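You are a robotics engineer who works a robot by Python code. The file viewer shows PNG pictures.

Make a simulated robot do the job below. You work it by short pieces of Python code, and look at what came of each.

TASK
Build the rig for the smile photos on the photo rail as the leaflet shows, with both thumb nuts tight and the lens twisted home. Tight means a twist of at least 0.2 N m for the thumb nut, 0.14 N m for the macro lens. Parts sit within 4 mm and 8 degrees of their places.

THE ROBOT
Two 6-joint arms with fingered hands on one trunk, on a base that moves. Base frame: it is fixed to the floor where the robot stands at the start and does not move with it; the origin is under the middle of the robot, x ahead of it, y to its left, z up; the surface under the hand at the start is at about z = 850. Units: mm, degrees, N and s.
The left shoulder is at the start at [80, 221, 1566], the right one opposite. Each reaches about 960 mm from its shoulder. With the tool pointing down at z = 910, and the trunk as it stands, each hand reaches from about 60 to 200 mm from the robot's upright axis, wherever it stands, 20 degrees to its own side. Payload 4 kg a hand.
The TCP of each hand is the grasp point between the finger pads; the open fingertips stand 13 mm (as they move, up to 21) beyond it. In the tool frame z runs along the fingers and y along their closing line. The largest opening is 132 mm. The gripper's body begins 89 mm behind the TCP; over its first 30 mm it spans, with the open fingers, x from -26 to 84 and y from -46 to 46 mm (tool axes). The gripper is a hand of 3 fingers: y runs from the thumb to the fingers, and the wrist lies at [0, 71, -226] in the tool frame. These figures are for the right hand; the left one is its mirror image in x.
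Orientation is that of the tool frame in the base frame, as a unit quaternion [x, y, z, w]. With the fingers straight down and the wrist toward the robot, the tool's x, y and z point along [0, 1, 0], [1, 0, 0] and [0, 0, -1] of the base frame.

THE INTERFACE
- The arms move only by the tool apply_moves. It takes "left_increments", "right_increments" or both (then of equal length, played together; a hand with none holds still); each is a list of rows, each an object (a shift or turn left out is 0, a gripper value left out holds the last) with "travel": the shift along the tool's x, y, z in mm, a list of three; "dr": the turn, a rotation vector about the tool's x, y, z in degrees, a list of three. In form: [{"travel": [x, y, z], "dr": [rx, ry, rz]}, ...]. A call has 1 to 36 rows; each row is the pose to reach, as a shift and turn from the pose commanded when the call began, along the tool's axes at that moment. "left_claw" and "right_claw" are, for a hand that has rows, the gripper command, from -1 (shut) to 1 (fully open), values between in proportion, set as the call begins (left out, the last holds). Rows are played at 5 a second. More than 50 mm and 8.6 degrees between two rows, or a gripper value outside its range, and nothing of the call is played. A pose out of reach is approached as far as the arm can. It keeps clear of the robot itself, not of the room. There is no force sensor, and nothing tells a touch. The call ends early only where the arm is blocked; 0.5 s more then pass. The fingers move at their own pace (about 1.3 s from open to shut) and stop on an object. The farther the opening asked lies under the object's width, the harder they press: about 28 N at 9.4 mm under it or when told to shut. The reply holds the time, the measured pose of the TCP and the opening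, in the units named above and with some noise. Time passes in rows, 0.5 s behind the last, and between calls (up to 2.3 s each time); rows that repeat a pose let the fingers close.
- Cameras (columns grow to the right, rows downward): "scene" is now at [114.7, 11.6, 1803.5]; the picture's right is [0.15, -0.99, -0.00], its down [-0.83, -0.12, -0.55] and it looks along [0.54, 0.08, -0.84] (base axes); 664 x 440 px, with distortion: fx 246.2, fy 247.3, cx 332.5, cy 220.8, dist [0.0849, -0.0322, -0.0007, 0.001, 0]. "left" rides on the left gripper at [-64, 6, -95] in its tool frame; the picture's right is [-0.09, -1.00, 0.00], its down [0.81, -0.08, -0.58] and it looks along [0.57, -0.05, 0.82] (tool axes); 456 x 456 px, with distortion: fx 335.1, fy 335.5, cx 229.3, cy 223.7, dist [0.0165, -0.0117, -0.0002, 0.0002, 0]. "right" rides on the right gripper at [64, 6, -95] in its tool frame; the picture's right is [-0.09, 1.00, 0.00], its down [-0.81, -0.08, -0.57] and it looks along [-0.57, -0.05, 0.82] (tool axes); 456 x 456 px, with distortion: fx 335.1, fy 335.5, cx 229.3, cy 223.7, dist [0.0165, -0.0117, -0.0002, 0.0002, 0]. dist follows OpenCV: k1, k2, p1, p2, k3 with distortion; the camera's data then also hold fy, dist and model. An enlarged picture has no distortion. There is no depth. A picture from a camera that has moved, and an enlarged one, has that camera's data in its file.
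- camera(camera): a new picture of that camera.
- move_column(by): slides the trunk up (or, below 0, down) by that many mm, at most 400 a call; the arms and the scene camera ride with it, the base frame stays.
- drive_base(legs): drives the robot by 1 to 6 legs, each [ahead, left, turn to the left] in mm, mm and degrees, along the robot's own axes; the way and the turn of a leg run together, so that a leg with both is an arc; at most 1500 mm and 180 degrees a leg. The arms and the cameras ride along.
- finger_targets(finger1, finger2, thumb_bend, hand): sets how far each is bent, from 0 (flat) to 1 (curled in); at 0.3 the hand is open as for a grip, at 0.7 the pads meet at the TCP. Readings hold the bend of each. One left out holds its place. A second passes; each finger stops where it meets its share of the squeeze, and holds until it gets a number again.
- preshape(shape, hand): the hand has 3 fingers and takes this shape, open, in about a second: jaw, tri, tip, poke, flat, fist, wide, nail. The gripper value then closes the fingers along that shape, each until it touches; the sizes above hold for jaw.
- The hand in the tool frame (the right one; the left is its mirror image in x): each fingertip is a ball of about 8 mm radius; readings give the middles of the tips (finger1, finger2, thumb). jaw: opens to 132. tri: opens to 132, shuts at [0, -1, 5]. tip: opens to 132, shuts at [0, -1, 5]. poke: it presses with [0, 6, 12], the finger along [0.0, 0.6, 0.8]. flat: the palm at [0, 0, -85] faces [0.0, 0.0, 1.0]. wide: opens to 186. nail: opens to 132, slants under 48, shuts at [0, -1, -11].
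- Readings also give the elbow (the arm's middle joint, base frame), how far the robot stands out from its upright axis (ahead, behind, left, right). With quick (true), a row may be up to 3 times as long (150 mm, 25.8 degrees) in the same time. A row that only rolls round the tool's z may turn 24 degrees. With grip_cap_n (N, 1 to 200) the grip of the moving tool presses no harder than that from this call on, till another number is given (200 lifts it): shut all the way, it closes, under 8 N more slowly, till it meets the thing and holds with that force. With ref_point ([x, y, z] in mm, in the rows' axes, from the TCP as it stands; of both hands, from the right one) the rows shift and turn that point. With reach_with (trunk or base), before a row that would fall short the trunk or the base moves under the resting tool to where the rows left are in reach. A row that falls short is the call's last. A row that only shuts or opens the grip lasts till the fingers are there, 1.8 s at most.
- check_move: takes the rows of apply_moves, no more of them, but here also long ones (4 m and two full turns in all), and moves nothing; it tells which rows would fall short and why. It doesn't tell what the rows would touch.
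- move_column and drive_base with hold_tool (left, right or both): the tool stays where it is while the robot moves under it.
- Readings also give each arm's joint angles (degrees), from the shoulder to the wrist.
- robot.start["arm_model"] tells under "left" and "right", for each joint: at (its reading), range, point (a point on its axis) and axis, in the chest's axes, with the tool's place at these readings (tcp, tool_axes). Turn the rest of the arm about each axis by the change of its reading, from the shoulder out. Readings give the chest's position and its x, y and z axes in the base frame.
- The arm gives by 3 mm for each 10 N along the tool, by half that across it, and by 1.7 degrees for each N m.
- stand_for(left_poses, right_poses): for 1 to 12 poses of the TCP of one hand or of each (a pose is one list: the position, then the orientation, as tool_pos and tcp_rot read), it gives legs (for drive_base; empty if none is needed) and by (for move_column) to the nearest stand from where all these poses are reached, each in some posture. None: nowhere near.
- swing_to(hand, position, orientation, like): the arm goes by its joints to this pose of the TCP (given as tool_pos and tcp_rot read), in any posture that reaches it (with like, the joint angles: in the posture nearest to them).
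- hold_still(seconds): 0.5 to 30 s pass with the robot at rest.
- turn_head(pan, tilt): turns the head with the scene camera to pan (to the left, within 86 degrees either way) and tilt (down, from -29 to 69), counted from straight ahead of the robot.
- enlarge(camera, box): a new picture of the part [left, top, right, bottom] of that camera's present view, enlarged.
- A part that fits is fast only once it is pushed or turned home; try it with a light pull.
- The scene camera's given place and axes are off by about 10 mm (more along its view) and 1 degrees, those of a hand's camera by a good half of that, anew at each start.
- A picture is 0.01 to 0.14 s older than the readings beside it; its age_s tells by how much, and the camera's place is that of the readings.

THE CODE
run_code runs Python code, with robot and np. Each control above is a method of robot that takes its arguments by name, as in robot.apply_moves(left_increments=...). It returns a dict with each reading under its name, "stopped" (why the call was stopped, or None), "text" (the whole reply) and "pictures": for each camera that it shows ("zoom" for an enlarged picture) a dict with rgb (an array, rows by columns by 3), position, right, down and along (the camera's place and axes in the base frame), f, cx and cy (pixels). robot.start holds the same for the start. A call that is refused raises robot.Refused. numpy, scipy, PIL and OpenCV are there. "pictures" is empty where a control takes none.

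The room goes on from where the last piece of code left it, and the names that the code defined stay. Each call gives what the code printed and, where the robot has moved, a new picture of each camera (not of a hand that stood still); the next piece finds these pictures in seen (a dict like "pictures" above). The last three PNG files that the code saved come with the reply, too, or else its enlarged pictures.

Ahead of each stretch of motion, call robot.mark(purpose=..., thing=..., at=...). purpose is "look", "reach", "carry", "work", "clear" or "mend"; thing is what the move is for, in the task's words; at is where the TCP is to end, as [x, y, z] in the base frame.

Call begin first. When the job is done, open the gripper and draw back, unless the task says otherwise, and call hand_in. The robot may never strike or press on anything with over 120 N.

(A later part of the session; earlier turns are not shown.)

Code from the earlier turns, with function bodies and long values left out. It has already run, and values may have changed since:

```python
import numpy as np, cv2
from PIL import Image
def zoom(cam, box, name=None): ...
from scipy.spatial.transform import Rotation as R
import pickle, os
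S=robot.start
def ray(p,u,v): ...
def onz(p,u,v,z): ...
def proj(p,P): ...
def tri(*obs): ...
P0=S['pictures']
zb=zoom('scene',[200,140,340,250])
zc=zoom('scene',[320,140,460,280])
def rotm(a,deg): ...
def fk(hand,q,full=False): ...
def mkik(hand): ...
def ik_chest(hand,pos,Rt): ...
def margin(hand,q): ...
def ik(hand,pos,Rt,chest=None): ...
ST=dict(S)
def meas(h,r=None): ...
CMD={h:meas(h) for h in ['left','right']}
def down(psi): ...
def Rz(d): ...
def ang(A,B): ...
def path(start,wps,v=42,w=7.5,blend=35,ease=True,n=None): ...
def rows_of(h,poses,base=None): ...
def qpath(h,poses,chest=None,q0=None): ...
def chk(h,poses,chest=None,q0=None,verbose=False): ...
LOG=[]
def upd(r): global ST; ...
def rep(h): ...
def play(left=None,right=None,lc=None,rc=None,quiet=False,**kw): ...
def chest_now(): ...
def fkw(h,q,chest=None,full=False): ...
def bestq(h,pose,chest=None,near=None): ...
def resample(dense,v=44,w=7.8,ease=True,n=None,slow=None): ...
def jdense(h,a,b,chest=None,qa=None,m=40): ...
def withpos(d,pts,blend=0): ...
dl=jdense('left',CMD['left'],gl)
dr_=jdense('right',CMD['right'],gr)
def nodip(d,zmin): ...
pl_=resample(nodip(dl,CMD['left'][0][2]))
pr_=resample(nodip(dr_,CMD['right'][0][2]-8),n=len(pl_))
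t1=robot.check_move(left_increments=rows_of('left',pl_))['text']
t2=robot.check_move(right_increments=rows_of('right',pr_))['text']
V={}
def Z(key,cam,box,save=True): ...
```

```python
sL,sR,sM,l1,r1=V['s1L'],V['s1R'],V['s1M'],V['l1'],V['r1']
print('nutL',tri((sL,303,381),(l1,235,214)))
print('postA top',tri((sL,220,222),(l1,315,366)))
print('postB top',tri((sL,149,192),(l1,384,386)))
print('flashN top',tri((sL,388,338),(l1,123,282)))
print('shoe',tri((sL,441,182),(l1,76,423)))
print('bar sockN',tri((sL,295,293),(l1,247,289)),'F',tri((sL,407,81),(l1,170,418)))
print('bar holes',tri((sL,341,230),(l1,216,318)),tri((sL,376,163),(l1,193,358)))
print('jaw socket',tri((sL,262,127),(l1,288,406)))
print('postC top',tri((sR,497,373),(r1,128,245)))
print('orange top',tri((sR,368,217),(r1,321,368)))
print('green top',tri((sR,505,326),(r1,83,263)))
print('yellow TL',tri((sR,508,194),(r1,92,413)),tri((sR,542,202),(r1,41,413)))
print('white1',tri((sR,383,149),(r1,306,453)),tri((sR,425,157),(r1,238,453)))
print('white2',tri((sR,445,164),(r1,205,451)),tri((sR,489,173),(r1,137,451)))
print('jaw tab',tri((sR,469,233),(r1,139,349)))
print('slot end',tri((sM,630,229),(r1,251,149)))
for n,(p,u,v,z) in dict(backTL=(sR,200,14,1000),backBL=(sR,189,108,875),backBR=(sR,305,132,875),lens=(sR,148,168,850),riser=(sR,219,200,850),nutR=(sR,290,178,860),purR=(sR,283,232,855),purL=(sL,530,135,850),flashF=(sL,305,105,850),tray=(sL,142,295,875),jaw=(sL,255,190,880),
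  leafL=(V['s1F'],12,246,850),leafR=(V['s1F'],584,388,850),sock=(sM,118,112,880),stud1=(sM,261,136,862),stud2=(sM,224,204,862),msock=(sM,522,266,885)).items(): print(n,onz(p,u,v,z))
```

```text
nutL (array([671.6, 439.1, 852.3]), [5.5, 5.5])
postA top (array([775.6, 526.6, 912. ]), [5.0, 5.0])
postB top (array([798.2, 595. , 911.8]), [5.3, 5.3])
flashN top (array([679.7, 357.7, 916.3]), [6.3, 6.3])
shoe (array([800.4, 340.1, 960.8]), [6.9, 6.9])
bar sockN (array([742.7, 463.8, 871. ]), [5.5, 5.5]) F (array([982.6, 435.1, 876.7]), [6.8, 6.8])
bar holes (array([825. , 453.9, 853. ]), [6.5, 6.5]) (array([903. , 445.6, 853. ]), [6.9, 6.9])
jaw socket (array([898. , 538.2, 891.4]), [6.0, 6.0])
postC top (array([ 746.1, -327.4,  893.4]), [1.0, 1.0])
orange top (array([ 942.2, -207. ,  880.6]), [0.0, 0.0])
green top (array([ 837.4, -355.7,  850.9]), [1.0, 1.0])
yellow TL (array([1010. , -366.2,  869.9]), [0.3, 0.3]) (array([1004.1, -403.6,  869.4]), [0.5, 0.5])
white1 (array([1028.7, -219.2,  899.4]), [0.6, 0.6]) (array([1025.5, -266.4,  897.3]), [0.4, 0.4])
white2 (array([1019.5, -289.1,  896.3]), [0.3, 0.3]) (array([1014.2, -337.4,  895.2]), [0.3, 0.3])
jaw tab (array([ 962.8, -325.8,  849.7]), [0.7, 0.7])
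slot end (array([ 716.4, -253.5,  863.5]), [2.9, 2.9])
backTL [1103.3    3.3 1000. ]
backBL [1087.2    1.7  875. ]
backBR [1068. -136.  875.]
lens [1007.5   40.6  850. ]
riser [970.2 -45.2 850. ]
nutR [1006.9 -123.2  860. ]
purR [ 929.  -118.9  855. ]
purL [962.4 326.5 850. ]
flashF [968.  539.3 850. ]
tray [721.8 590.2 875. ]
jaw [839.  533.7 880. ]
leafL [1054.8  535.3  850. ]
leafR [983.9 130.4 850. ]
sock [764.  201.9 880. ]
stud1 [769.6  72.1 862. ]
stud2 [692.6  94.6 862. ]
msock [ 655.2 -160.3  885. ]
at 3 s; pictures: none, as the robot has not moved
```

```python
def chest_at(x,y,hd,z): return (np.array([x,y,z],float),Rz(hd))
def yaws(h,p,ch,mg=4):
    ok=[]
    for psi in range(-180,180,5):
        q=bestq(h,(np.array(p,float),down(psi)),ch)
        ok.append(q is not None and margin(h,q)>mg and q[3]>18)
    out=[];i=0
    while i<len(ok):
        if ok[i]:
            j=i
            while j+1<len(ok) and ok[j+1]: j+=1
            out.append((-180+5*i,-180+5*j));i=j
        i+=1
    return out
T_=dict(left=dict(bar=(864,450,862),barP=(731,83,872),nutL=(672,439,862),stud1=(770,72,880),stud2=(693,95,880),body=(800,340,930),bodyP=(764,202,975),postA=(776,527,905),postB=(798,595,905),flN=(680,358,900),flF=(968,539,900),purL=(962,326,875),tray=(722,590,875),jaw=(839,534,880),sockF=(846,48,950),sockN=(616,118,950),msock=(655,-160,950)),
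 right=dict(nutR=(1007,-123,862),stud1=(770,72,880),stud2=(693,95,880),riser=(985,-45,890),bodyP=(764,202,1010),green=(830,-350,870),orange=(935,-205,900),yellow=(1000,-380,885),w1=(1020,-240,905),w2=(1010,-310,905),ujaw=(905,-315,880),postC=(740,-322,905),purR=(929,-119,875),back=(1078,-67,950),sockF=(846,48,980),sockN=(616,118,980),msock=(655,-160,950),slot=(635,-230,960)))
for st in [(318,187,-11,1566),(318,187,-11,1420),(330,60,-11,1420)]:
    print(st);ch=chest_at(*st)
    for h in T_:
        for n,p in T_[h].items(): print('  ',h,n,yaws(h,p,ch))
```

```text
(318, 187, -11, 1566)
   left bar [(-180, -180), (-165, 175)]
   left barP [(-180, -70), (-20, 125), (145, 175)]
   left nutL [(-180, -175), (-160, -35), (60, 175)]
   left stud1 [(-180, 125), (145, 175)]
   left stud2 [(-180, -95), (-5, 120), (140, 175)]
   left body [(-180, -75), (60, 160)]
   left bodyP [(-180, -110), (50, 140), (160, 175)]
   left postA [(-180, -170), (-150, -40), (80, 175)]
   left postB [(-180, -160), (-140, -25), (80, 175)]
   left flN [(-180, -70), (55, 165)]
   left flF [(-180, -175), (-155, -70), (100, 175)]
   left purL [(-180, -90), (75, 165)]
   left tray [(-180, -155), (-135, -15), (85, 175)]
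   left jaw [(-180, -170), (-150, -15), (50, 175)]
   left sockF [(-180, -55), (-20, 130), (150, 175)]
   left sockN [(-180, -130), (20, 115), (135, 175)]
   left msock [(-180, -155), (20, 100), (120, 175)]
   right nutR []
   right stud1 [(-180, -175), (-155, -15), (45, 175)]
   right stud2 [(-180, -165), (-150, -25), (70, 175)]
   right riser []
   right bodyP [(-180, -160), (-140, -45), (105, 175)]
   right green [(-180, -150), (85, 140), (155, 175)]
   right orange [(-180, -145), (115, 155), (175, 175)]
   right yellow []
   right w1 []
   right w2 []
   right ujaw [(135, 145), (160, 170)]
   right postC [(-180, -55), (-15, 135), (155, 175)]
   right purR [(-180, -135), (120, 165)]
   right back []
   right sockF [(-180, -180), (-160, -55), (75, 175)]
   right sockN [(-180, -160), (-140, -50), (115, 175)]
   right msock [(-180, -95), (55, 150), (170, 175)]
   right slot [(-180, -110), (45, 135), (155, 175)]
(318, 187, -11, 1420)
   left bar [(-160, -75), (90, 175)]
   left barP [(-180, -130), (40, 120), (145, 175)]
   left nutL [(-180, -180), (-160, -80), (100, 175)]
   left stud1 [(-180, -125), (40, 125), (150, 175)]
   left stud2 [(-180, -135), (40, 120), (145, 175)]
   left body [(-175, -105), (90, 160)]
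   left bodyP [(-180, -140), (80, 135), (165, 175)]
   left postA [(-180, -170), (-145, -75), (115, 175)]
   left postB [(-180, -165), (-140, -60), (120, 175)]
   left flN [(-175, -105), (90, 160)]
   left flF [(-180, -175), (-150, -55), (90, 175)]
   left purL [(-175, -80), (65, 160)]
   left tray [(-180, -155), (-135, -55), (125, 175)]
   left jaw [(-180, -175), (-150, -65), (105, 175)]
   left sockF [(-180, -130), (50, 125), (155, 175)]
   left sockN [(-180, -160), (50, 110), (135, 175)]
   left msock [(-180, -145), (10, 100), (125, 175)]
   right nutR [(-175, -125), (110, 165)]
   right stud1 [(-180, -175), (-150, -70), (100, 175)]
   right stud2 [(-180, -170), (-145, -70), (110, 175)]
   right riser [(-170, -85), (80, 170)]
   right bodyP [(-180, -165), (-135, -75), (140, 175)]
   right green [(-180, -85), (20, 135), (160, 175)]
   right orange [(-180, -65), (35, 155), (175, 175)]
   right yellow []
   right w1 [(-180, -145), (115, 155), (175, 175)]
   right w2 [(-180, -165), (120, 150), (170, 175)]
   right ujaw [(-180, -100), (45, 145), (165, 175)]
   right postC [(-180, -120), (50, 130), (155, 175)]
   right purR [(-175, -45), (30, 160)]
   right back [(-170, -145), (140, 165)]
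   right sockF [(-155, -90), (110, 175)]
   right sockN [(-180, -160), (-135, -80), (145, 175)]
   right msock [(-180, -125), (85, 145), (170, 175)]
   right slot [(-180, -140), (75, 135), (160, 175)]
(330, 60, -11, 1420)
   left bar [(-180, -170), (-145, -55), (105, 175)]
   left barP [(-180, -120), (55, 135), (160, 175)]
   left nutL [(-180, -155), (-130, -50), (125, 175)]
   left stud1 [(-180, -120), (60, 140), (160, 175)]
   left stud2 [(-180, -125), (60, 135), (155, 175)]
   left body [(-180, -180), (-155, -90), (110, 175)]
   left bodyP [(-175, -120), (100, 155)]
   left postA [(-180, -155), (-130, -55), (130, 175)]
   left postB [(-180, -150), (-125, -40), (130, 175)]
   left flN [(-180, -170), (-145, -75), (120, 175)]
   left flF [(-180, -165), (-140, -30), (85, 175)]
   left purL [(-160, -65), (80, 175)]
   left tray [(-180, -140), (-120, -35), (135, 175)]
   left jaw [(-180, -160), (-135, -45), (115, 175)]
   left sockF [(-180, -125), (70, 140), (165, 175)]
   left sockN [(-180, -150), (70, 100)]
   left msock [(-180, -160), (30, 105), (130, 175)]
   right nutR [(-165, -100), (110, 175)]
   right stud1 [(-180, -160), (-135, -50), (110, 175)]
   right stud2 [(-180, -155), (-130, -45), (125, 175)]
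   right riser [(-180, -180), (-155, -70), (95, 175)]
   right bodyP [(-180, -150), (-120, -55), (140, 175)]
   right green [(-180, -95), (55, 145), (170, 175)]
   right orange [(-170, -70), (65, 165)]
   right yellow [(-180, -130), (95, 150), (175, 175)]
   right w1 [(-175, -105), (95, 165)]
   right w2 [(-180, -110), (85, 155)]
   right ujaw [(-180, -80), (50, 155), (175, 175)]
   right postC [(-180, -115), (70, 145), (170, 175)]
   right purR [(-165, -50), (65, 175)]
   right back [(-160, -130), (145, 175)]
   right sockF [(-180, -170), (-140, -70), (120, 175)]
   right sockN [(-180, -145), (-115, -60), (160, 175)]
   right msock [(-165, -105), (110, 170)]
   right slot [(-180, -120), (95, 155)]
at 3 s; pictures: none, as the robot has not moved
```

```python
def sync(h): CMD[h]=meas(h)
def base_move(fn,**kw):
    c0=chest_now();r=upd(fn(**kw));c1=chest_now()
    for h in CMD: sync(h)
    print(ST['robot x, y, heading'],ST['chest position'],'t',ST['time_s'])
    for h in CMD: print(h,ST[h+'_tool_pos'],ST[h+'_tcp_rot'])
    return r
robot.mark(purpose='reach',thing='flash bar',at=[690,430,1076])
r=base_move(robot.drive_base,legs=[[305,155,-11]])
print(r['text'])
```

```text
[319.2, 129.8, -10.6] [321.9, 127.1, 1565.6] t 6.2
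left [698.0, 412.5, 1075.0] [0.999, -0.049, 0.0, 0.0]
right [568.6, -277.7, 1076.9] [0.136, 0.991, -0.001, -0.001]
time_s: 6.2
left_tool_pos: [698.0, 412.5, 1075.0]
left_tcp_rot: [0.999, -0.049, 0.0, 0.0]
left_gripper_width: 131.8
left_shape: jaw
left_bend: [0.3, 0.3, 0.3]
left_fingertips: [[-11.6, 74.1, 4.8], [12.4, 74.2, 5.2], [-0.4, -75.7, 3.7]]
left_joint angles: [13.3, -17.5, 0.0, 131.7, -40.9, -103.2, -112.0]
left_elbow: [361.8, 324.6, 1195.9]
right_tool_pos: [568.6, -277.7, 1076.9]
right_tcp_rot: [0.136, 0.991, -0.001, -0.001]
right_gripper_width: 131.8
right_shape: jaw
right_bend: [0.3, 0.3, 0.3]
right_fingertips: [[11.5, 73.7, 5.1], [-11.8, 73.6, 4.2], [-0.5, -74.6, 3.6]]
right_joint angles: [13.8, -17.5, 0.0, 131.8, -40.7, -103.0, -112.5]
right_elbow: [288.9, -75.7, 1196.4]
trunk travel left (down, up): [-818.0, 22.0]
robot x, y, heading: [319.2, 129.8, -10.6]
stands out: [380.0, 290.0, 437.0, 438.0]
chest position: [321.9, 127.1, 1565.6]
chest axes: [[0.9829, -0.1842, -0.0018], [0.1842, 0.9829, -0.0004], [0.0019, 0.0, 1.0]]
head pan, tilt: [8.6, 56.5]
at 6 s; pictures: scene, right, left
```

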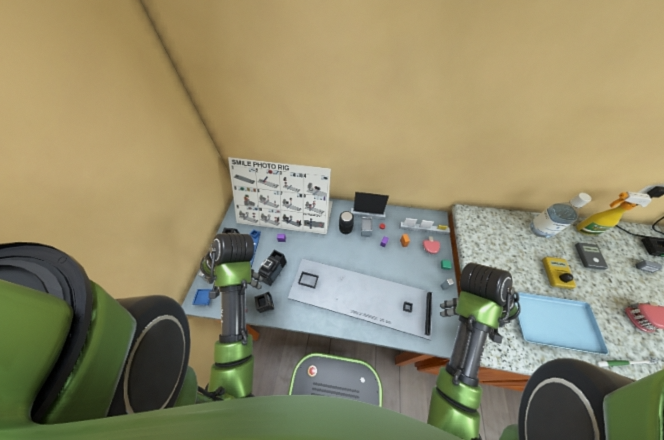

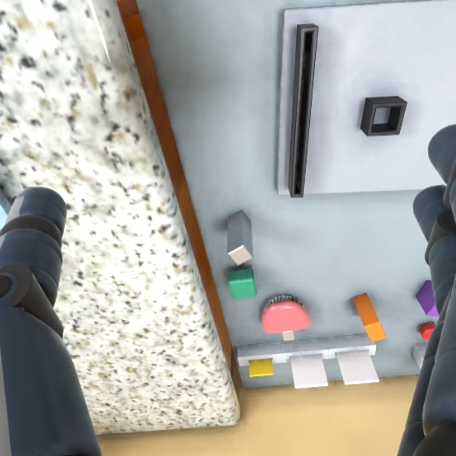

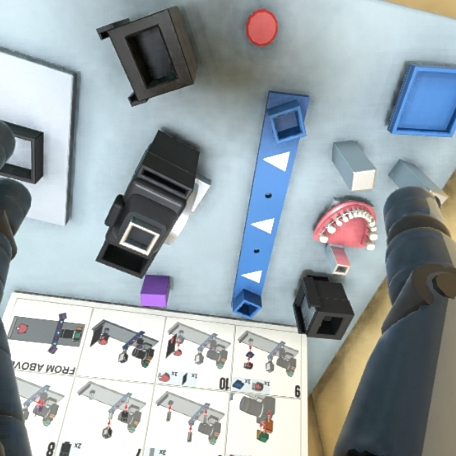

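```python
V['s2']=seen['scene'];V['l2']=seen['left'];V['r2']=seen['right']
def show(key,name=None,rot=0,scale=1,gamma=1,crop=None):
    a=V[key]['rgb'] if isinstance(key,str) else key
    if crop: a=a[crop[1]:crop[3],crop[0]:crop[2]]
    if gamma!=1: a=(255*(a/255.)**gamma).astype(np.uint8)
    if rot: a=np.rot90(a,rot)
    if scale!=1: a=cv2.resize(np.ascontiguousarray(a),None,fx=scale,fy=scale,interpolation=cv2.INTER_CUBIC)
    if name: Image.fromarray(np.ascontiguousarray(a)).save(name)
    return a
Z('t','left',[0,290,90,380],False);show('t','a.png',2,2)
Z('t','left',[85,300,165,380],False);show('t','b.png',2,2)
Z('t','left',[160,315,310,395],False);show('t','c.png',2,2)
```

```text
at 6 s; pictures: a.png, b.png, c.png
```

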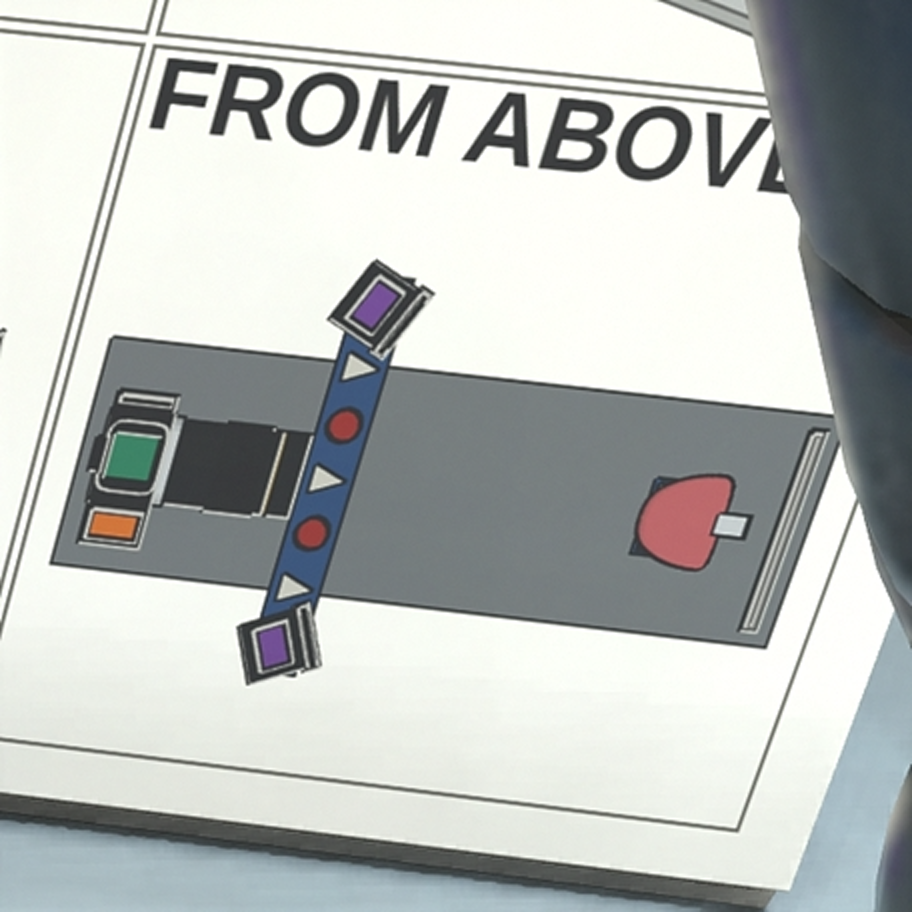

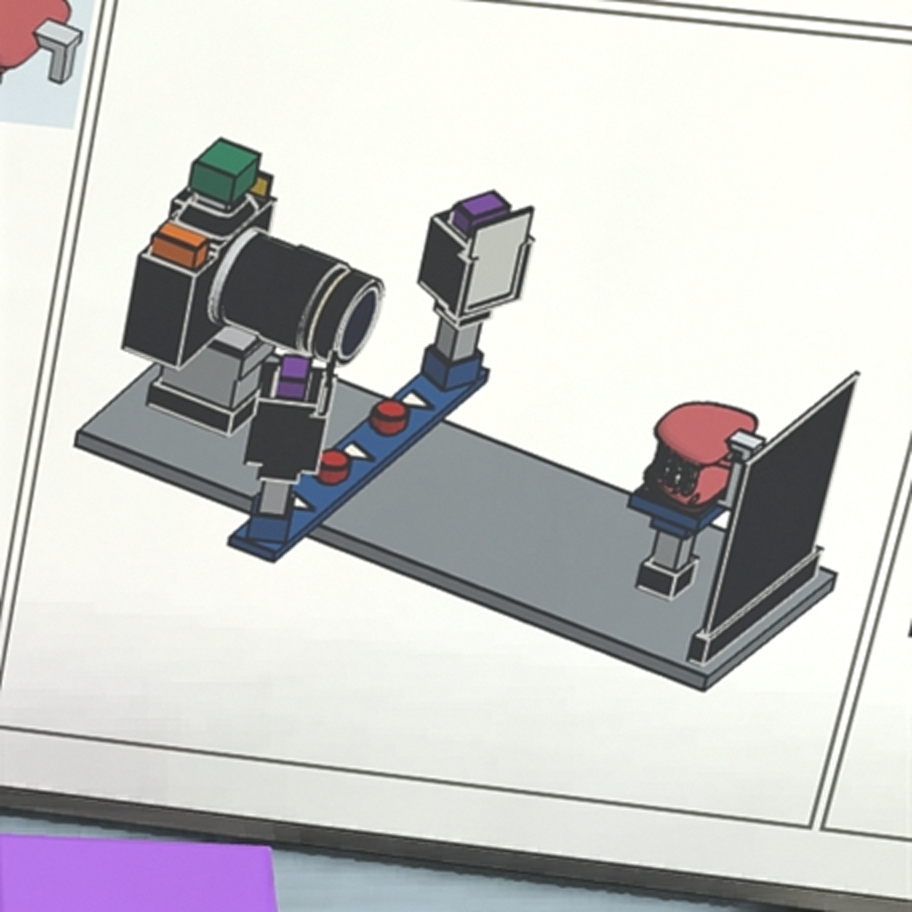

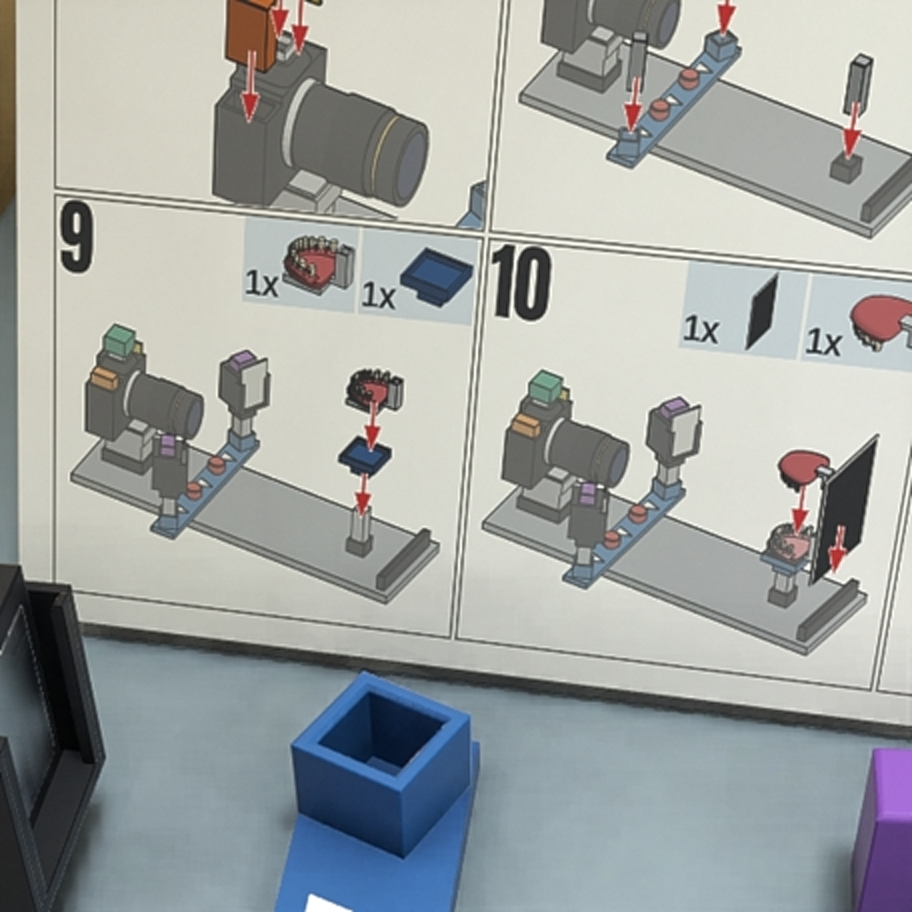

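```python
Z('t','scene',[228,163,283,200],False);show('t','a.png',0,1.6)
Z('t','scene',[276,166,331,203],False);show('t','b.png',0,1.6)
Z('t','left',[150,385,310,456],False);show('t','c.png',2,2)
```

```text
at 6 s; pictures: a.png, b.png, c.png
```

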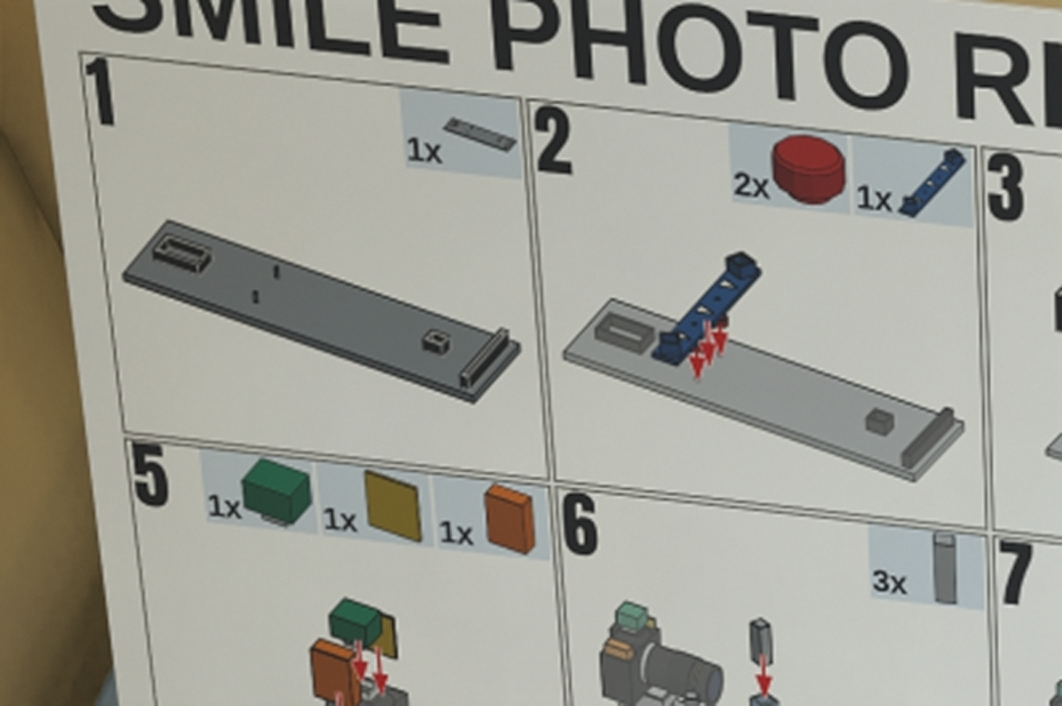

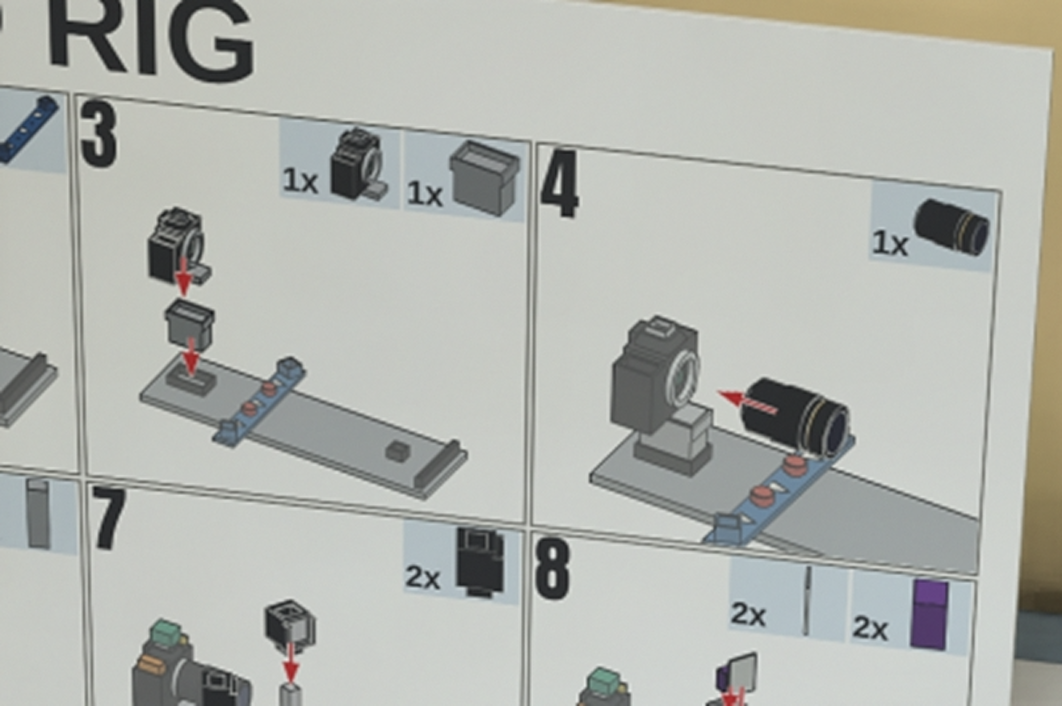

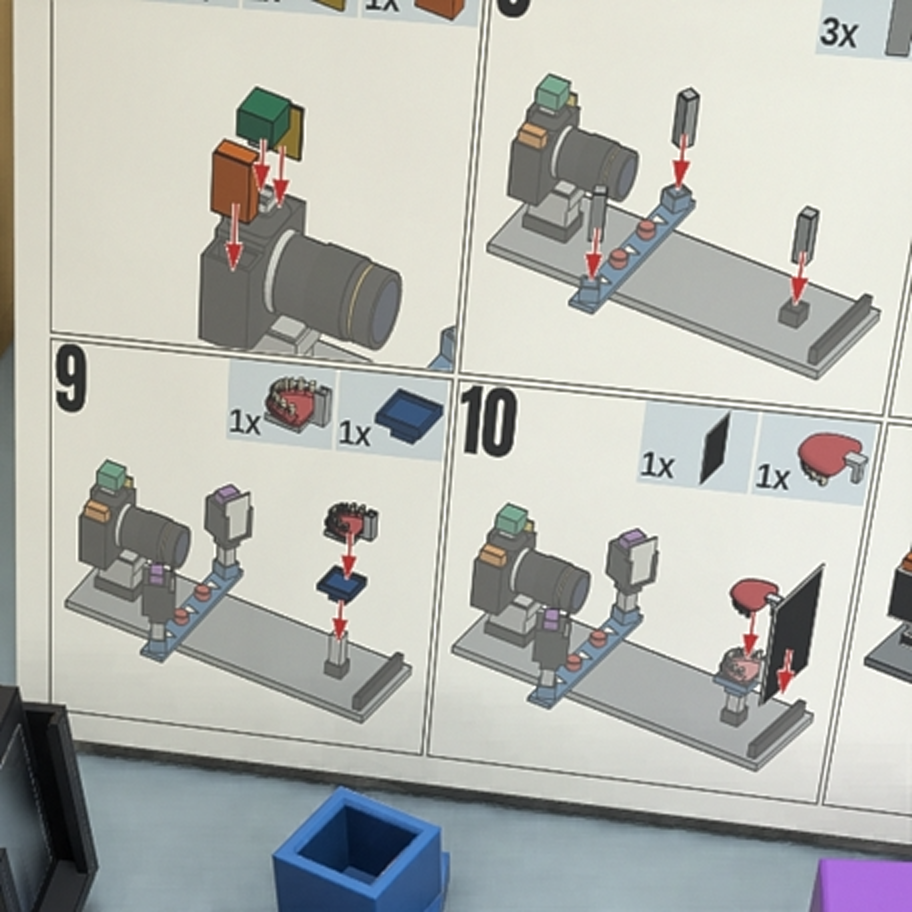

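```python
def camR(p): return np.stack([p['right'],p['down'],p['along']],1)
for h,ps_ in (('left',[(P0['left'],S),(V['l1'],LOG[0]),(V['l2'],LOG[1])]),('right',[(P0['right'],S),(V['r1'],LOG[0]),(V['r2'],LOG[1])])):
    for p,r in ps_:
        t,Q=meas(h,r);print(h,np.round(Q.T@(p['position']-t),2).tolist(),np.round(R.from_matrix(Q.T@camR(p)).as_rotvec(degrees=True),2).tolist())
for p,r in [(P0['scene'],S),(V['s1L'],LOG[0]),(V['s2'],LOG[1])]:
    t=np.array(r['chest position']);Q=np.array(r['chest axes']).T
    print(np.round(Q.T@(p['position']-t),2).tolist(),np.round(R.from_matrix(Q.T@camR(p)).as_rotvec(degrees=True),2).tolist())
Z('l2bar','left',[170,85,410,325],False);show('l2bar','a.png',0,2)
Z('s2rail','scene',[280,250,440,345],False);show('s2rail','b.png',0,1.6)
Z('r2rail','right',[265,0,456,205],False);show('r2rail','c.png',0,2)
```

```text
left [-65.5, 6.16, -94.87] [-26.49, 29.22, -92.0]
left [-63.2, 6.38, -96.25] [-26.54, 29.14, -92.13]
left [-62.54, 7.76, -95.6] [-26.33, 29.05, -92.12]
right [62.21, 5.24, -95.02] [-26.54, -29.06, 91.96]
right [62.02, 4.59, -93.6] [-26.48, -29.2, 92.05]
right [64.3, 7.08, -94.81] [-26.52, -29.19, 91.98]
[108.69, 12.52, 238.62] [-115.13, 99.08, -29.79]
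[107.66, 10.8, 237.96] [-115.13, 99.08, -29.79]
[108.6, 11.49, 238.31] [-115.13, 99.08, -29.79]
at 6 s; pictures: a.png, b.png, c.png
```

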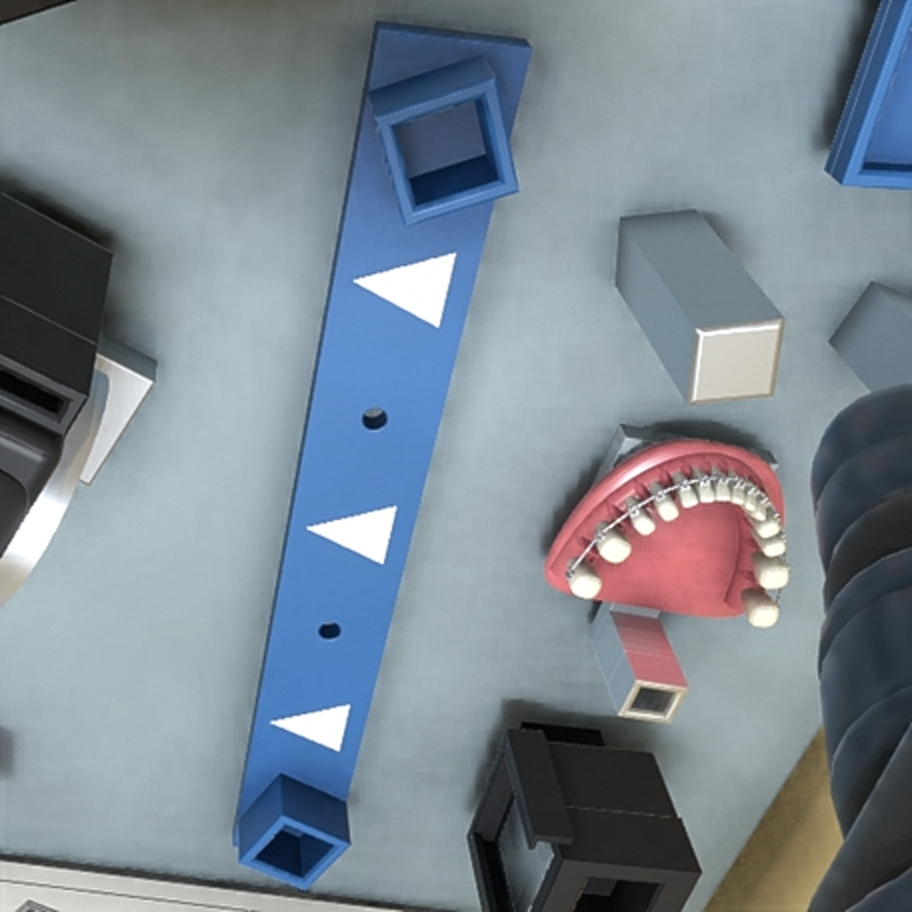

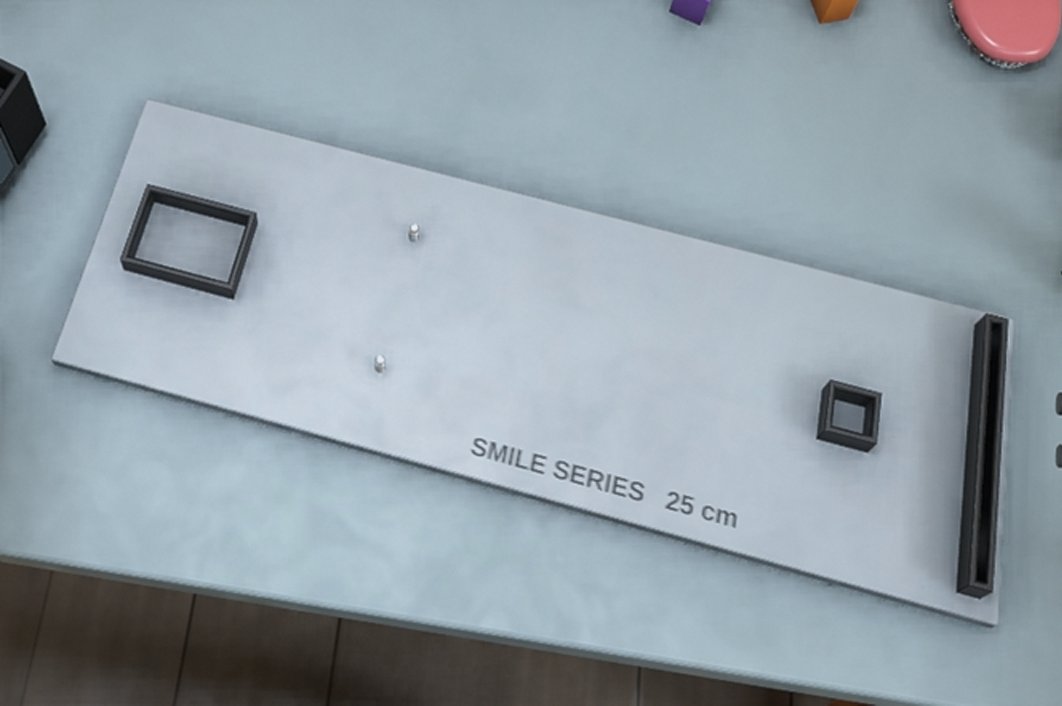

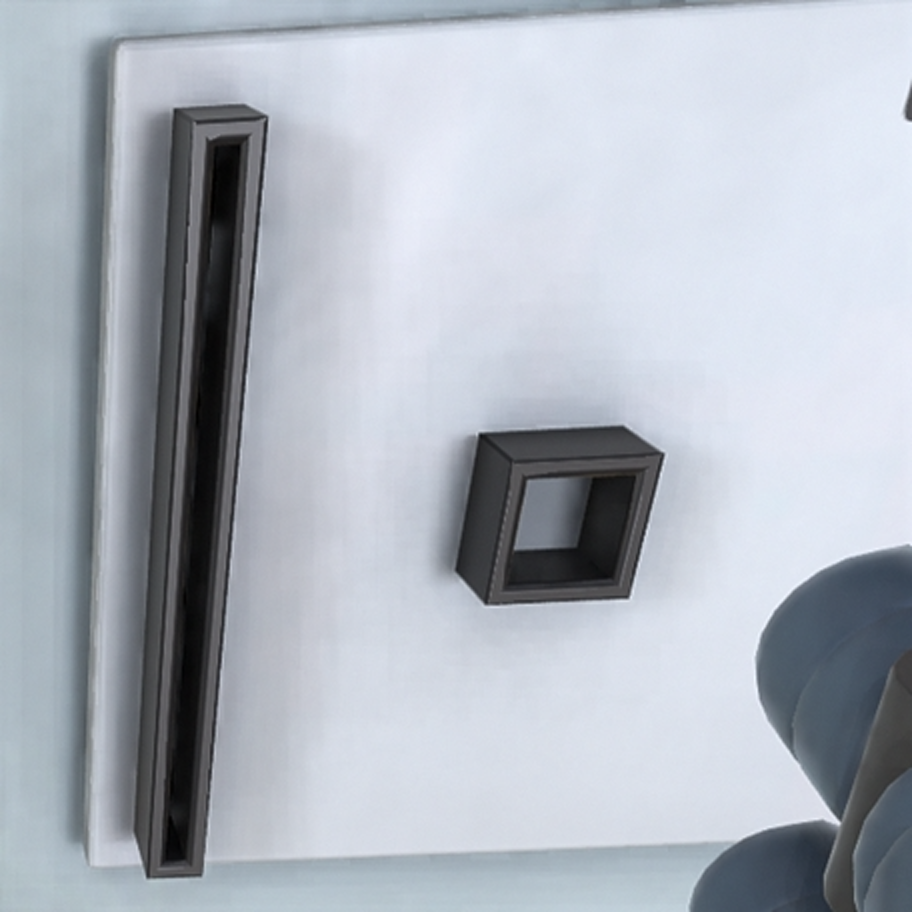

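```python
print(sorted(os.listdir('.'))[:80])
from scipy.ndimage import map_coordinates, gaussian_filter
from scipy.optimize import least_squares
def unscale(pts,s): return (np.array(pts,float)+.5)/s-.5
def edge_line(img,a,b,rng=3,trim=.15):
    a=np.array(a,float);b=np.array(b,float);L=np.linalg.norm(b-a);t=(b-a)/L;n=np.array([-t[1],t[0]])
    ts=np.linspace(trim,1-trim,int(np.clip(L*.7,6,120)));off=np.arange(-rng-1,rng+1.01,.25)
    G=a+ts[:,None,None]*(b-a)+off[None,:,None]*n
    I=np.stack([map_coordinates(img[...,c],[G[...,1],G[...,0]],order=1,mode='nearest') for c in range(3)],-1)
    D=np.gradient(I,axis=1);best=None
    # search straight lines: offsets at both ends
    cand=np.arange(-rng,rng+.01,.125);u=(ts-trim)/(1-2*trim)
    o=cand[:,None,None]*(1-u)+cand[None,:,None]*u
    idx=(o-off[0])/.25;rowi=np.broadcast_to(np.arange(len(ts)),idx.shape)
    sc=np.sqrt(sum(map_coordinates(D[...,c],[rowi,idx],order=1).mean(-1)**2 for c in range(3)))
    sc=sc*np.exp(-(cand[:,None]**2+cand[None,:]**2)/(2*(2.5*rng)**2))
    i,j=np.unravel_index(sc.argmax(),sc.shape)
    return a+trim*(b-a)+cand[i]*n,a+(1-trim)*(b-a)+cand[j]*n
def inter(l1_,l2_):
    h=lambda p:np.r_[p,1];x=np.cross(np.cross(h(l1_[0]),h(l1_[1])),np.cross(h(l2_[0]),h(l2_[1])));return x[:2]/x[2]
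def fimg(key): return gaussian_filter(np.sqrt(V[key]['rgb'].astype(float)),(.6,.6,0))
def poly(key,pts,s=1,rng=2):
    pts=unscale(pts,s);img=fimg(key);n=len(pts)
    ls=[edge_line(img,pts[i],pts[(i+1)%n],rng) for i in range(n)]
    return np.array([inter(ls[i-1],ls[i]) for i in range(n)])
Z('l2rail','left',[0,40,200,240],False);show('l2rail','a.png',0,2,.8)
Z('s2L','scene',[190,222,310,322],False);show('s2L','b.png',0,1.6,.8)
Z('s2R','scene',[330,187,462,280],False);show('s2R','c.png',0,1.6)
```

```text
['.link', '.mark', '.new', '.shown', 'a.png', 'b.png', 'c.png', 'l1.png', 'now.json', 'pics', 'printed.txt', 'r1.png', 's1F.png', 's1L.png', 's1M.png', 's1R.png']
at 6 s; pictures: a.png, b.png, c.png
```

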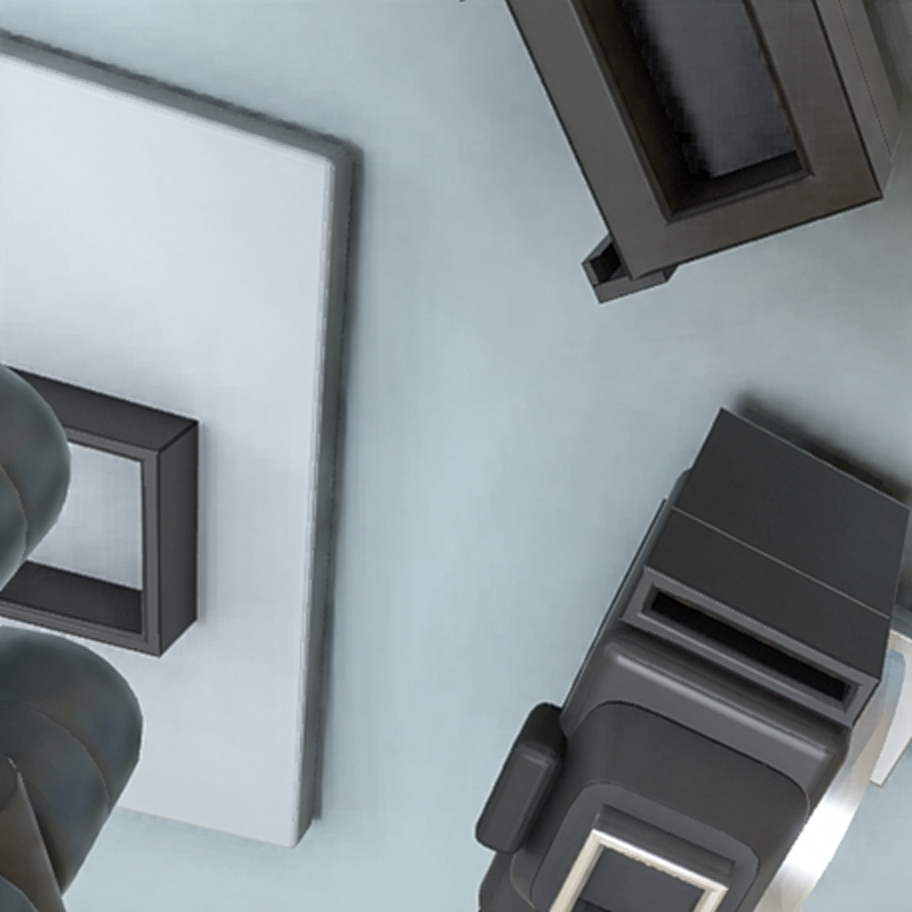

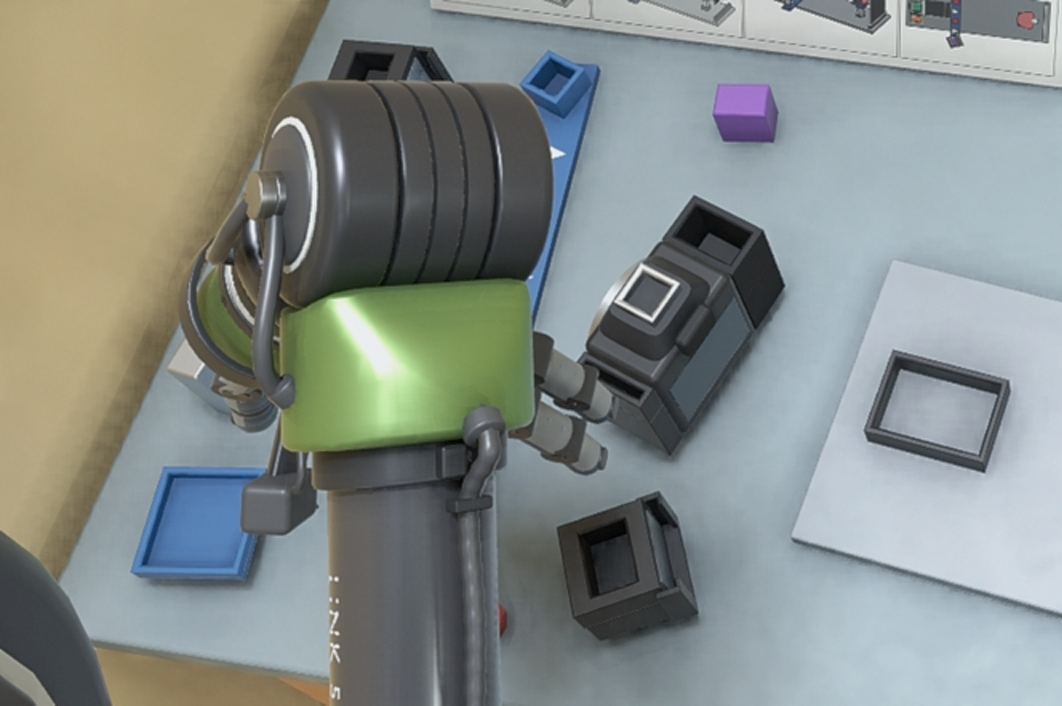

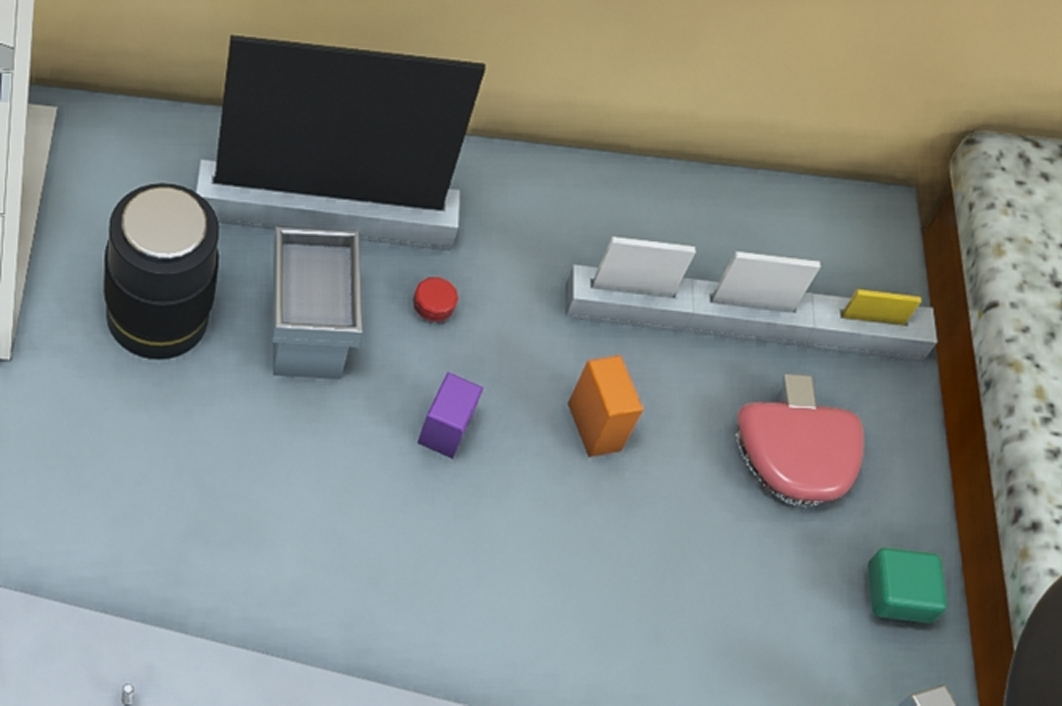

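```python
V['s0']=P0['scene'];V['l0']=P0['left'];V['r0']=P0['right'];V['s0b']=zb;V['s0c']=zc
CAMOF={'s':'scene','l':'left','r':'right'}
CAL={c:np.zeros(6) for c in ['scene','left','right']}
def tc(key,cal=None):
    p=V[key];c=(cal or CAL)[CAMOF[key[0]]];Q=camR(p);u,_,vt=np.linalg.svd(Q);Q=u@vt
    Q2=Q@R.from_rotvec(c[3:],degrees=True).as_matrix()
    q=dict(p);q['position']=np.array(p['position'])+Q@c[:3];q['right'],q['down'],q['along']=Q2.T;return q
def proj(p,P):
    P=np.atleast_2d(np.array(P,float))-p['position'];z=P@p['along'];x=P@p['right']/z;y=P@p['down']/z
    if p.get('dist') is not None:
        k1,k2,p1,p2,k3=p['dist'];r2=x*x+y*y;f=1+k1*r2+k2*r2*r2+k3*r2**3
        x,y=x*f+2*p1*x*y+p2*(r2+2*x*x),y*f+p1*(r2+2*y*y)+2*p2*x*y
    return np.stack([p['cx']+p['f']*x,p['cy']+p.get('fy',p['f'])*y],1)
OB={}
def ob(key,s,**pts):
    for n,uv in pts.items(): OB.setdefault(n,{})[key]=unscale(uv,s)
ob('s1L',1,h1=(341,230),h2=(376,163),t1=(336,265),t2=(373,195),t3=(407,128),nutL=(303,380),pA=(220,222),pB=(149,192),shoe=(441,182),rNL=(511,371),rFL=(612,223),sFL=(598,267),sNL=(570,308),js=(262,127),bw1=(484,142),bw2=(520,169),sockF=(407,81),sockN=(295,293))
ob('l2bar',2,h1=(374,418),h2=(329,631),t1=(354,281),t2=(307,529),t3=(271,722),pA=(737,361),js=(652,701),sockF=(292,854),sockN=(447,151))
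ob('l1',1,h1=(216,318),h2=(193,358),t1=(216,293),t2=(190,342),t3=(169,378),pA=(315,366),pB=(384,386),nutL=(235,214),shoe=(76,423),js=(288,406),sockF=(170,418),sockN=(247,289))
ob('l2rail',2,rNL=(338,156),rFL=(297,846),sNL=(160,451),sFL=(160,656))
ob('l2',1,nutL=(262,27),shoe=(139,238),bw1=(139,277),bw2=(97,261))
ob('l0',1,rFL=(181,79),rNL=(341,186),sFL=(234,97),sNL=(286,130),sNR=(343,36),shoe=(166,267),js=(141,318),sockF=(92,230),sockN=(256,326),pA=(208,369),pB=(191,389))
ob('s2L',1.6,shoe=(648,292),rNL=(793,538),rFL=(895,261),sFL=(892,350),sNL=(865,430),sNR=(987,461),sFR=(1010,379),sockF=(553,76),bw1=(695,196),bw2=(764,230))
ob('s2rail',1.6,rNL=(53,359),rFL=(148,99),rNR=(996,623),sFL=(148,185),sNL=(121,260),sNR=(235,288),sFR=(257,212),mFL=(829,379),mFR=(881,392),mNR=(873,439),mNL=(820,426),slF=(997,317),slN=(979,591))
ob('s1M',1,rNL=(20,166),rFL=(110,37),rNR=(589,402),sFL=(98,76),sNL=(72,112),sNR=(139,137),sFR=(162,100),mFL=(512,247),mFR=(543,257),mNR=(532,282),mNL=(501,271),slF=(630,230),slN=(577,372))
ob('r2rail',2,rNR=(119,41),rFR=(90,864),mNL=(664,453),mNR=(513,461),mFR=(487,604),mFL=(630,598),slN=(230,121),slF=(175,877))
ob('r1',1,pC=(128,245),org=(321,368),y1=(92,413),y2=(41,413),w1a=(306,453),w1b=(238,453),w2a=(205,451),w2b=(137,451),slF=(251,149),tab=(139,349))
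ob('s1R',1,pC=(497,373),org=(368,217),y1=(508,194),y2=(542,202),w1a=(383,149),w1b=(425,157),w2a=(445,164),w2b=(489,173),tab=(469,233))
ob('s2R',1.6,org=(615,385),y1=(858,290),y2=(921,296),w1a=(613,238),w1b=(695,247),w2a=(737,253),w2b=(820,261),tab=(798,376))
ob('r2',1,pC=(239,255),org=(375,332),y1=(273,375),y2=(250,376),w1a=(379,381),w1b=(345,384),w2a=(328,385),w2b=(295,388),tab=(288,340))
ob('r0',1,rNR=(82,57),rFR=(342,117),pC=(391,231))
PT={n:tri(*[(tc(k),*uv) for k,uv in o.items()])[0] for n,o in OB.items() if len(o)>1}
def ba(groups=[],verbose=True):
    names=list(PT);cams=list(CAL)
    def res(x,det=False):
        cal={c:x[6*i:6*i+6] for i,c in enumerate(cams)};X=dict(zip(names,x[18:].reshape(-1,3)));out=[];D=[]
        T={}
        for n in names:
            for k,uv in OB[n].items():
                if k not in T:T[k]=tc(k,cal)
                e=proj(T[k],X[n])[0]-uv;out+=list(e/.8);D.append((n,k,e))
        for g in groups:
            z=np.array([X[n][2] for n in g]);out+=list((z-z.mean())/.2)
        for c in cams: out+=list(cal[c]/(np.array([6,6,10,.7,.7,.7])*(1 if c=='scene' else .55)))
        return D if det else np.array(out)
    x0=np.r_[np.concatenate([CAL[c] for c in cams]),np.concatenate([PT[n] for n in names])]
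    s=least_squares(res,x0,loss='soft_l1',f_scale=1.5)
    for i,c in enumerate(cams): CAL[c]=s.x[6*i:6*i+6]
    for n,X in zip(names,s.x[18:].reshape(-1,3)): PT[n]=X
    sd=np.sqrt(np.diag(np.linalg.inv(s.jac.T@s.jac)))
    for i,c in enumerate(cams): print(c,np.round(CAL[c],2).tolist(),np.round(sd[6*i:6*i+6],2).tolist())
    D=res(s.x,True);print('rms',np.sqrt(np.mean([e@e for _,_,e in D])),[(n,k,e) for n,k,e in D if np.linalg.norm(e)>2])
G=[['rNL','rFL','rNR','rFR'],['sFL','sNL','sNR','sFR'],['mFL','mFR','mNR','mNL'],['h1','h2','t1','t2','t3'],['pA','pB','pC'],['sockF','sockN'],['w1a','w1b','w2a','w2b'],['y1','y2'],['slF','slN']]
ba(G)
for n in PT: print(n,PT[n],end='; ')
```

```text
scene [-0.85, 3.06, -20.81, -0.05, 0.09, 0.41] [1.82, 1.59, 1.72, 0.09, 0.09, 0.06]
left [5.46, 7.44, -4.51, -0.0, 0.53, -0.43] [1.0, 1.05, 2.34, 0.08, 0.12, 0.08]
right [-1.86, 2.79, -2.13, -0.83, -0.12, -0.51] [1.14, 1.58, 2.23, 0.11, 0.18, 0.12]
rms 1.3167609194829015 [('t1', 's1L', array([0.1, 3.9])), ('t2', 'l1', array([ 0.3, -2.7])), ('t3', 's1L', array([-0.,  3.])), ('rNL', 's1L', array([-0. , -2.4])), ('bw2', 's1L', array([ 2.6, -1.6])), ('sNR', 'l0', array([-5.3, -1.2])), ('sNR', 's1M', array([0.1, 2.3])), ('mFR', 's1M', array([-1.1,  1.9])), ('mNR', 's2rail', array([1.9, 1.4])), ('mNR', 's1M', array([-0.5,  3.1])), ('mNL', 's2rail', array([2.8, 1.1])), ('mNL', 's1M', array([-1.5,  1.5])), ('slN', 's2rail', array([ 0.4, -3.6])), ('slN', 's1M', array([2. , 0.3]))]
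h1 [822.6 461.5 860.1]; h2 [901.6 453.1 860.1]; t1 [780.8 453.1 860.2]; t2 [863.1 444.2 860.2]; t3 [943.1 435.6 860.2]; nutL [664.4 444.4 863.8]; pA [774.1 535.1 917.8]; pB [796.9 603.5 917.8]; shoe [801.6 347.1 965.1]; rNL [701.3 282.2 861.4]; rFL [862.8 230.6 861.4]; sFL [797.2 227.8 883.7]; sNL [751.7 242.3 883.7]; js [898.  546.7 896.7]; bw1 [867.2 332.5 942.8]; bw2 [846.5 295.5 940.3]; sockF [987.4 443.7 879. ]; sockN [738.9 470.8 878.9]; sNR [731.  176.4 883.8]; sFR [777.1 163.  883.8]; rNR [ 541.2 -224.6  861.5]; mFL [ 665.8 -155.7  883.8]; mFR [ 657.4 -182.6  883.8]; mNR [ 631.  -174.1  883.7]; mNL [ 639.3 -147.4  883.7]; slF [ 697.1 -257.2  884.7]; slN [ 556.1 -212.   884.6]; rFR [ 701.6 -274.9  861.5]; pC [ 722.  -328.6  917.8]; org [ 920.6 -211.6  901.6]; y1 [ 979.  -365.7  897.4]; y2 [ 973.  -401.3  897.4]; w1a [1005.9 -222.9  920.3]; w1b [ 998.6 -268.9  920.3]; w2a [ 992.5 -291.4  920.3]; w2b [ 985.3 -337.7  920.3]; tab [ 935.5 -326.9  875.8];
at 6 s; pictures: none, as the robot has not moved
```

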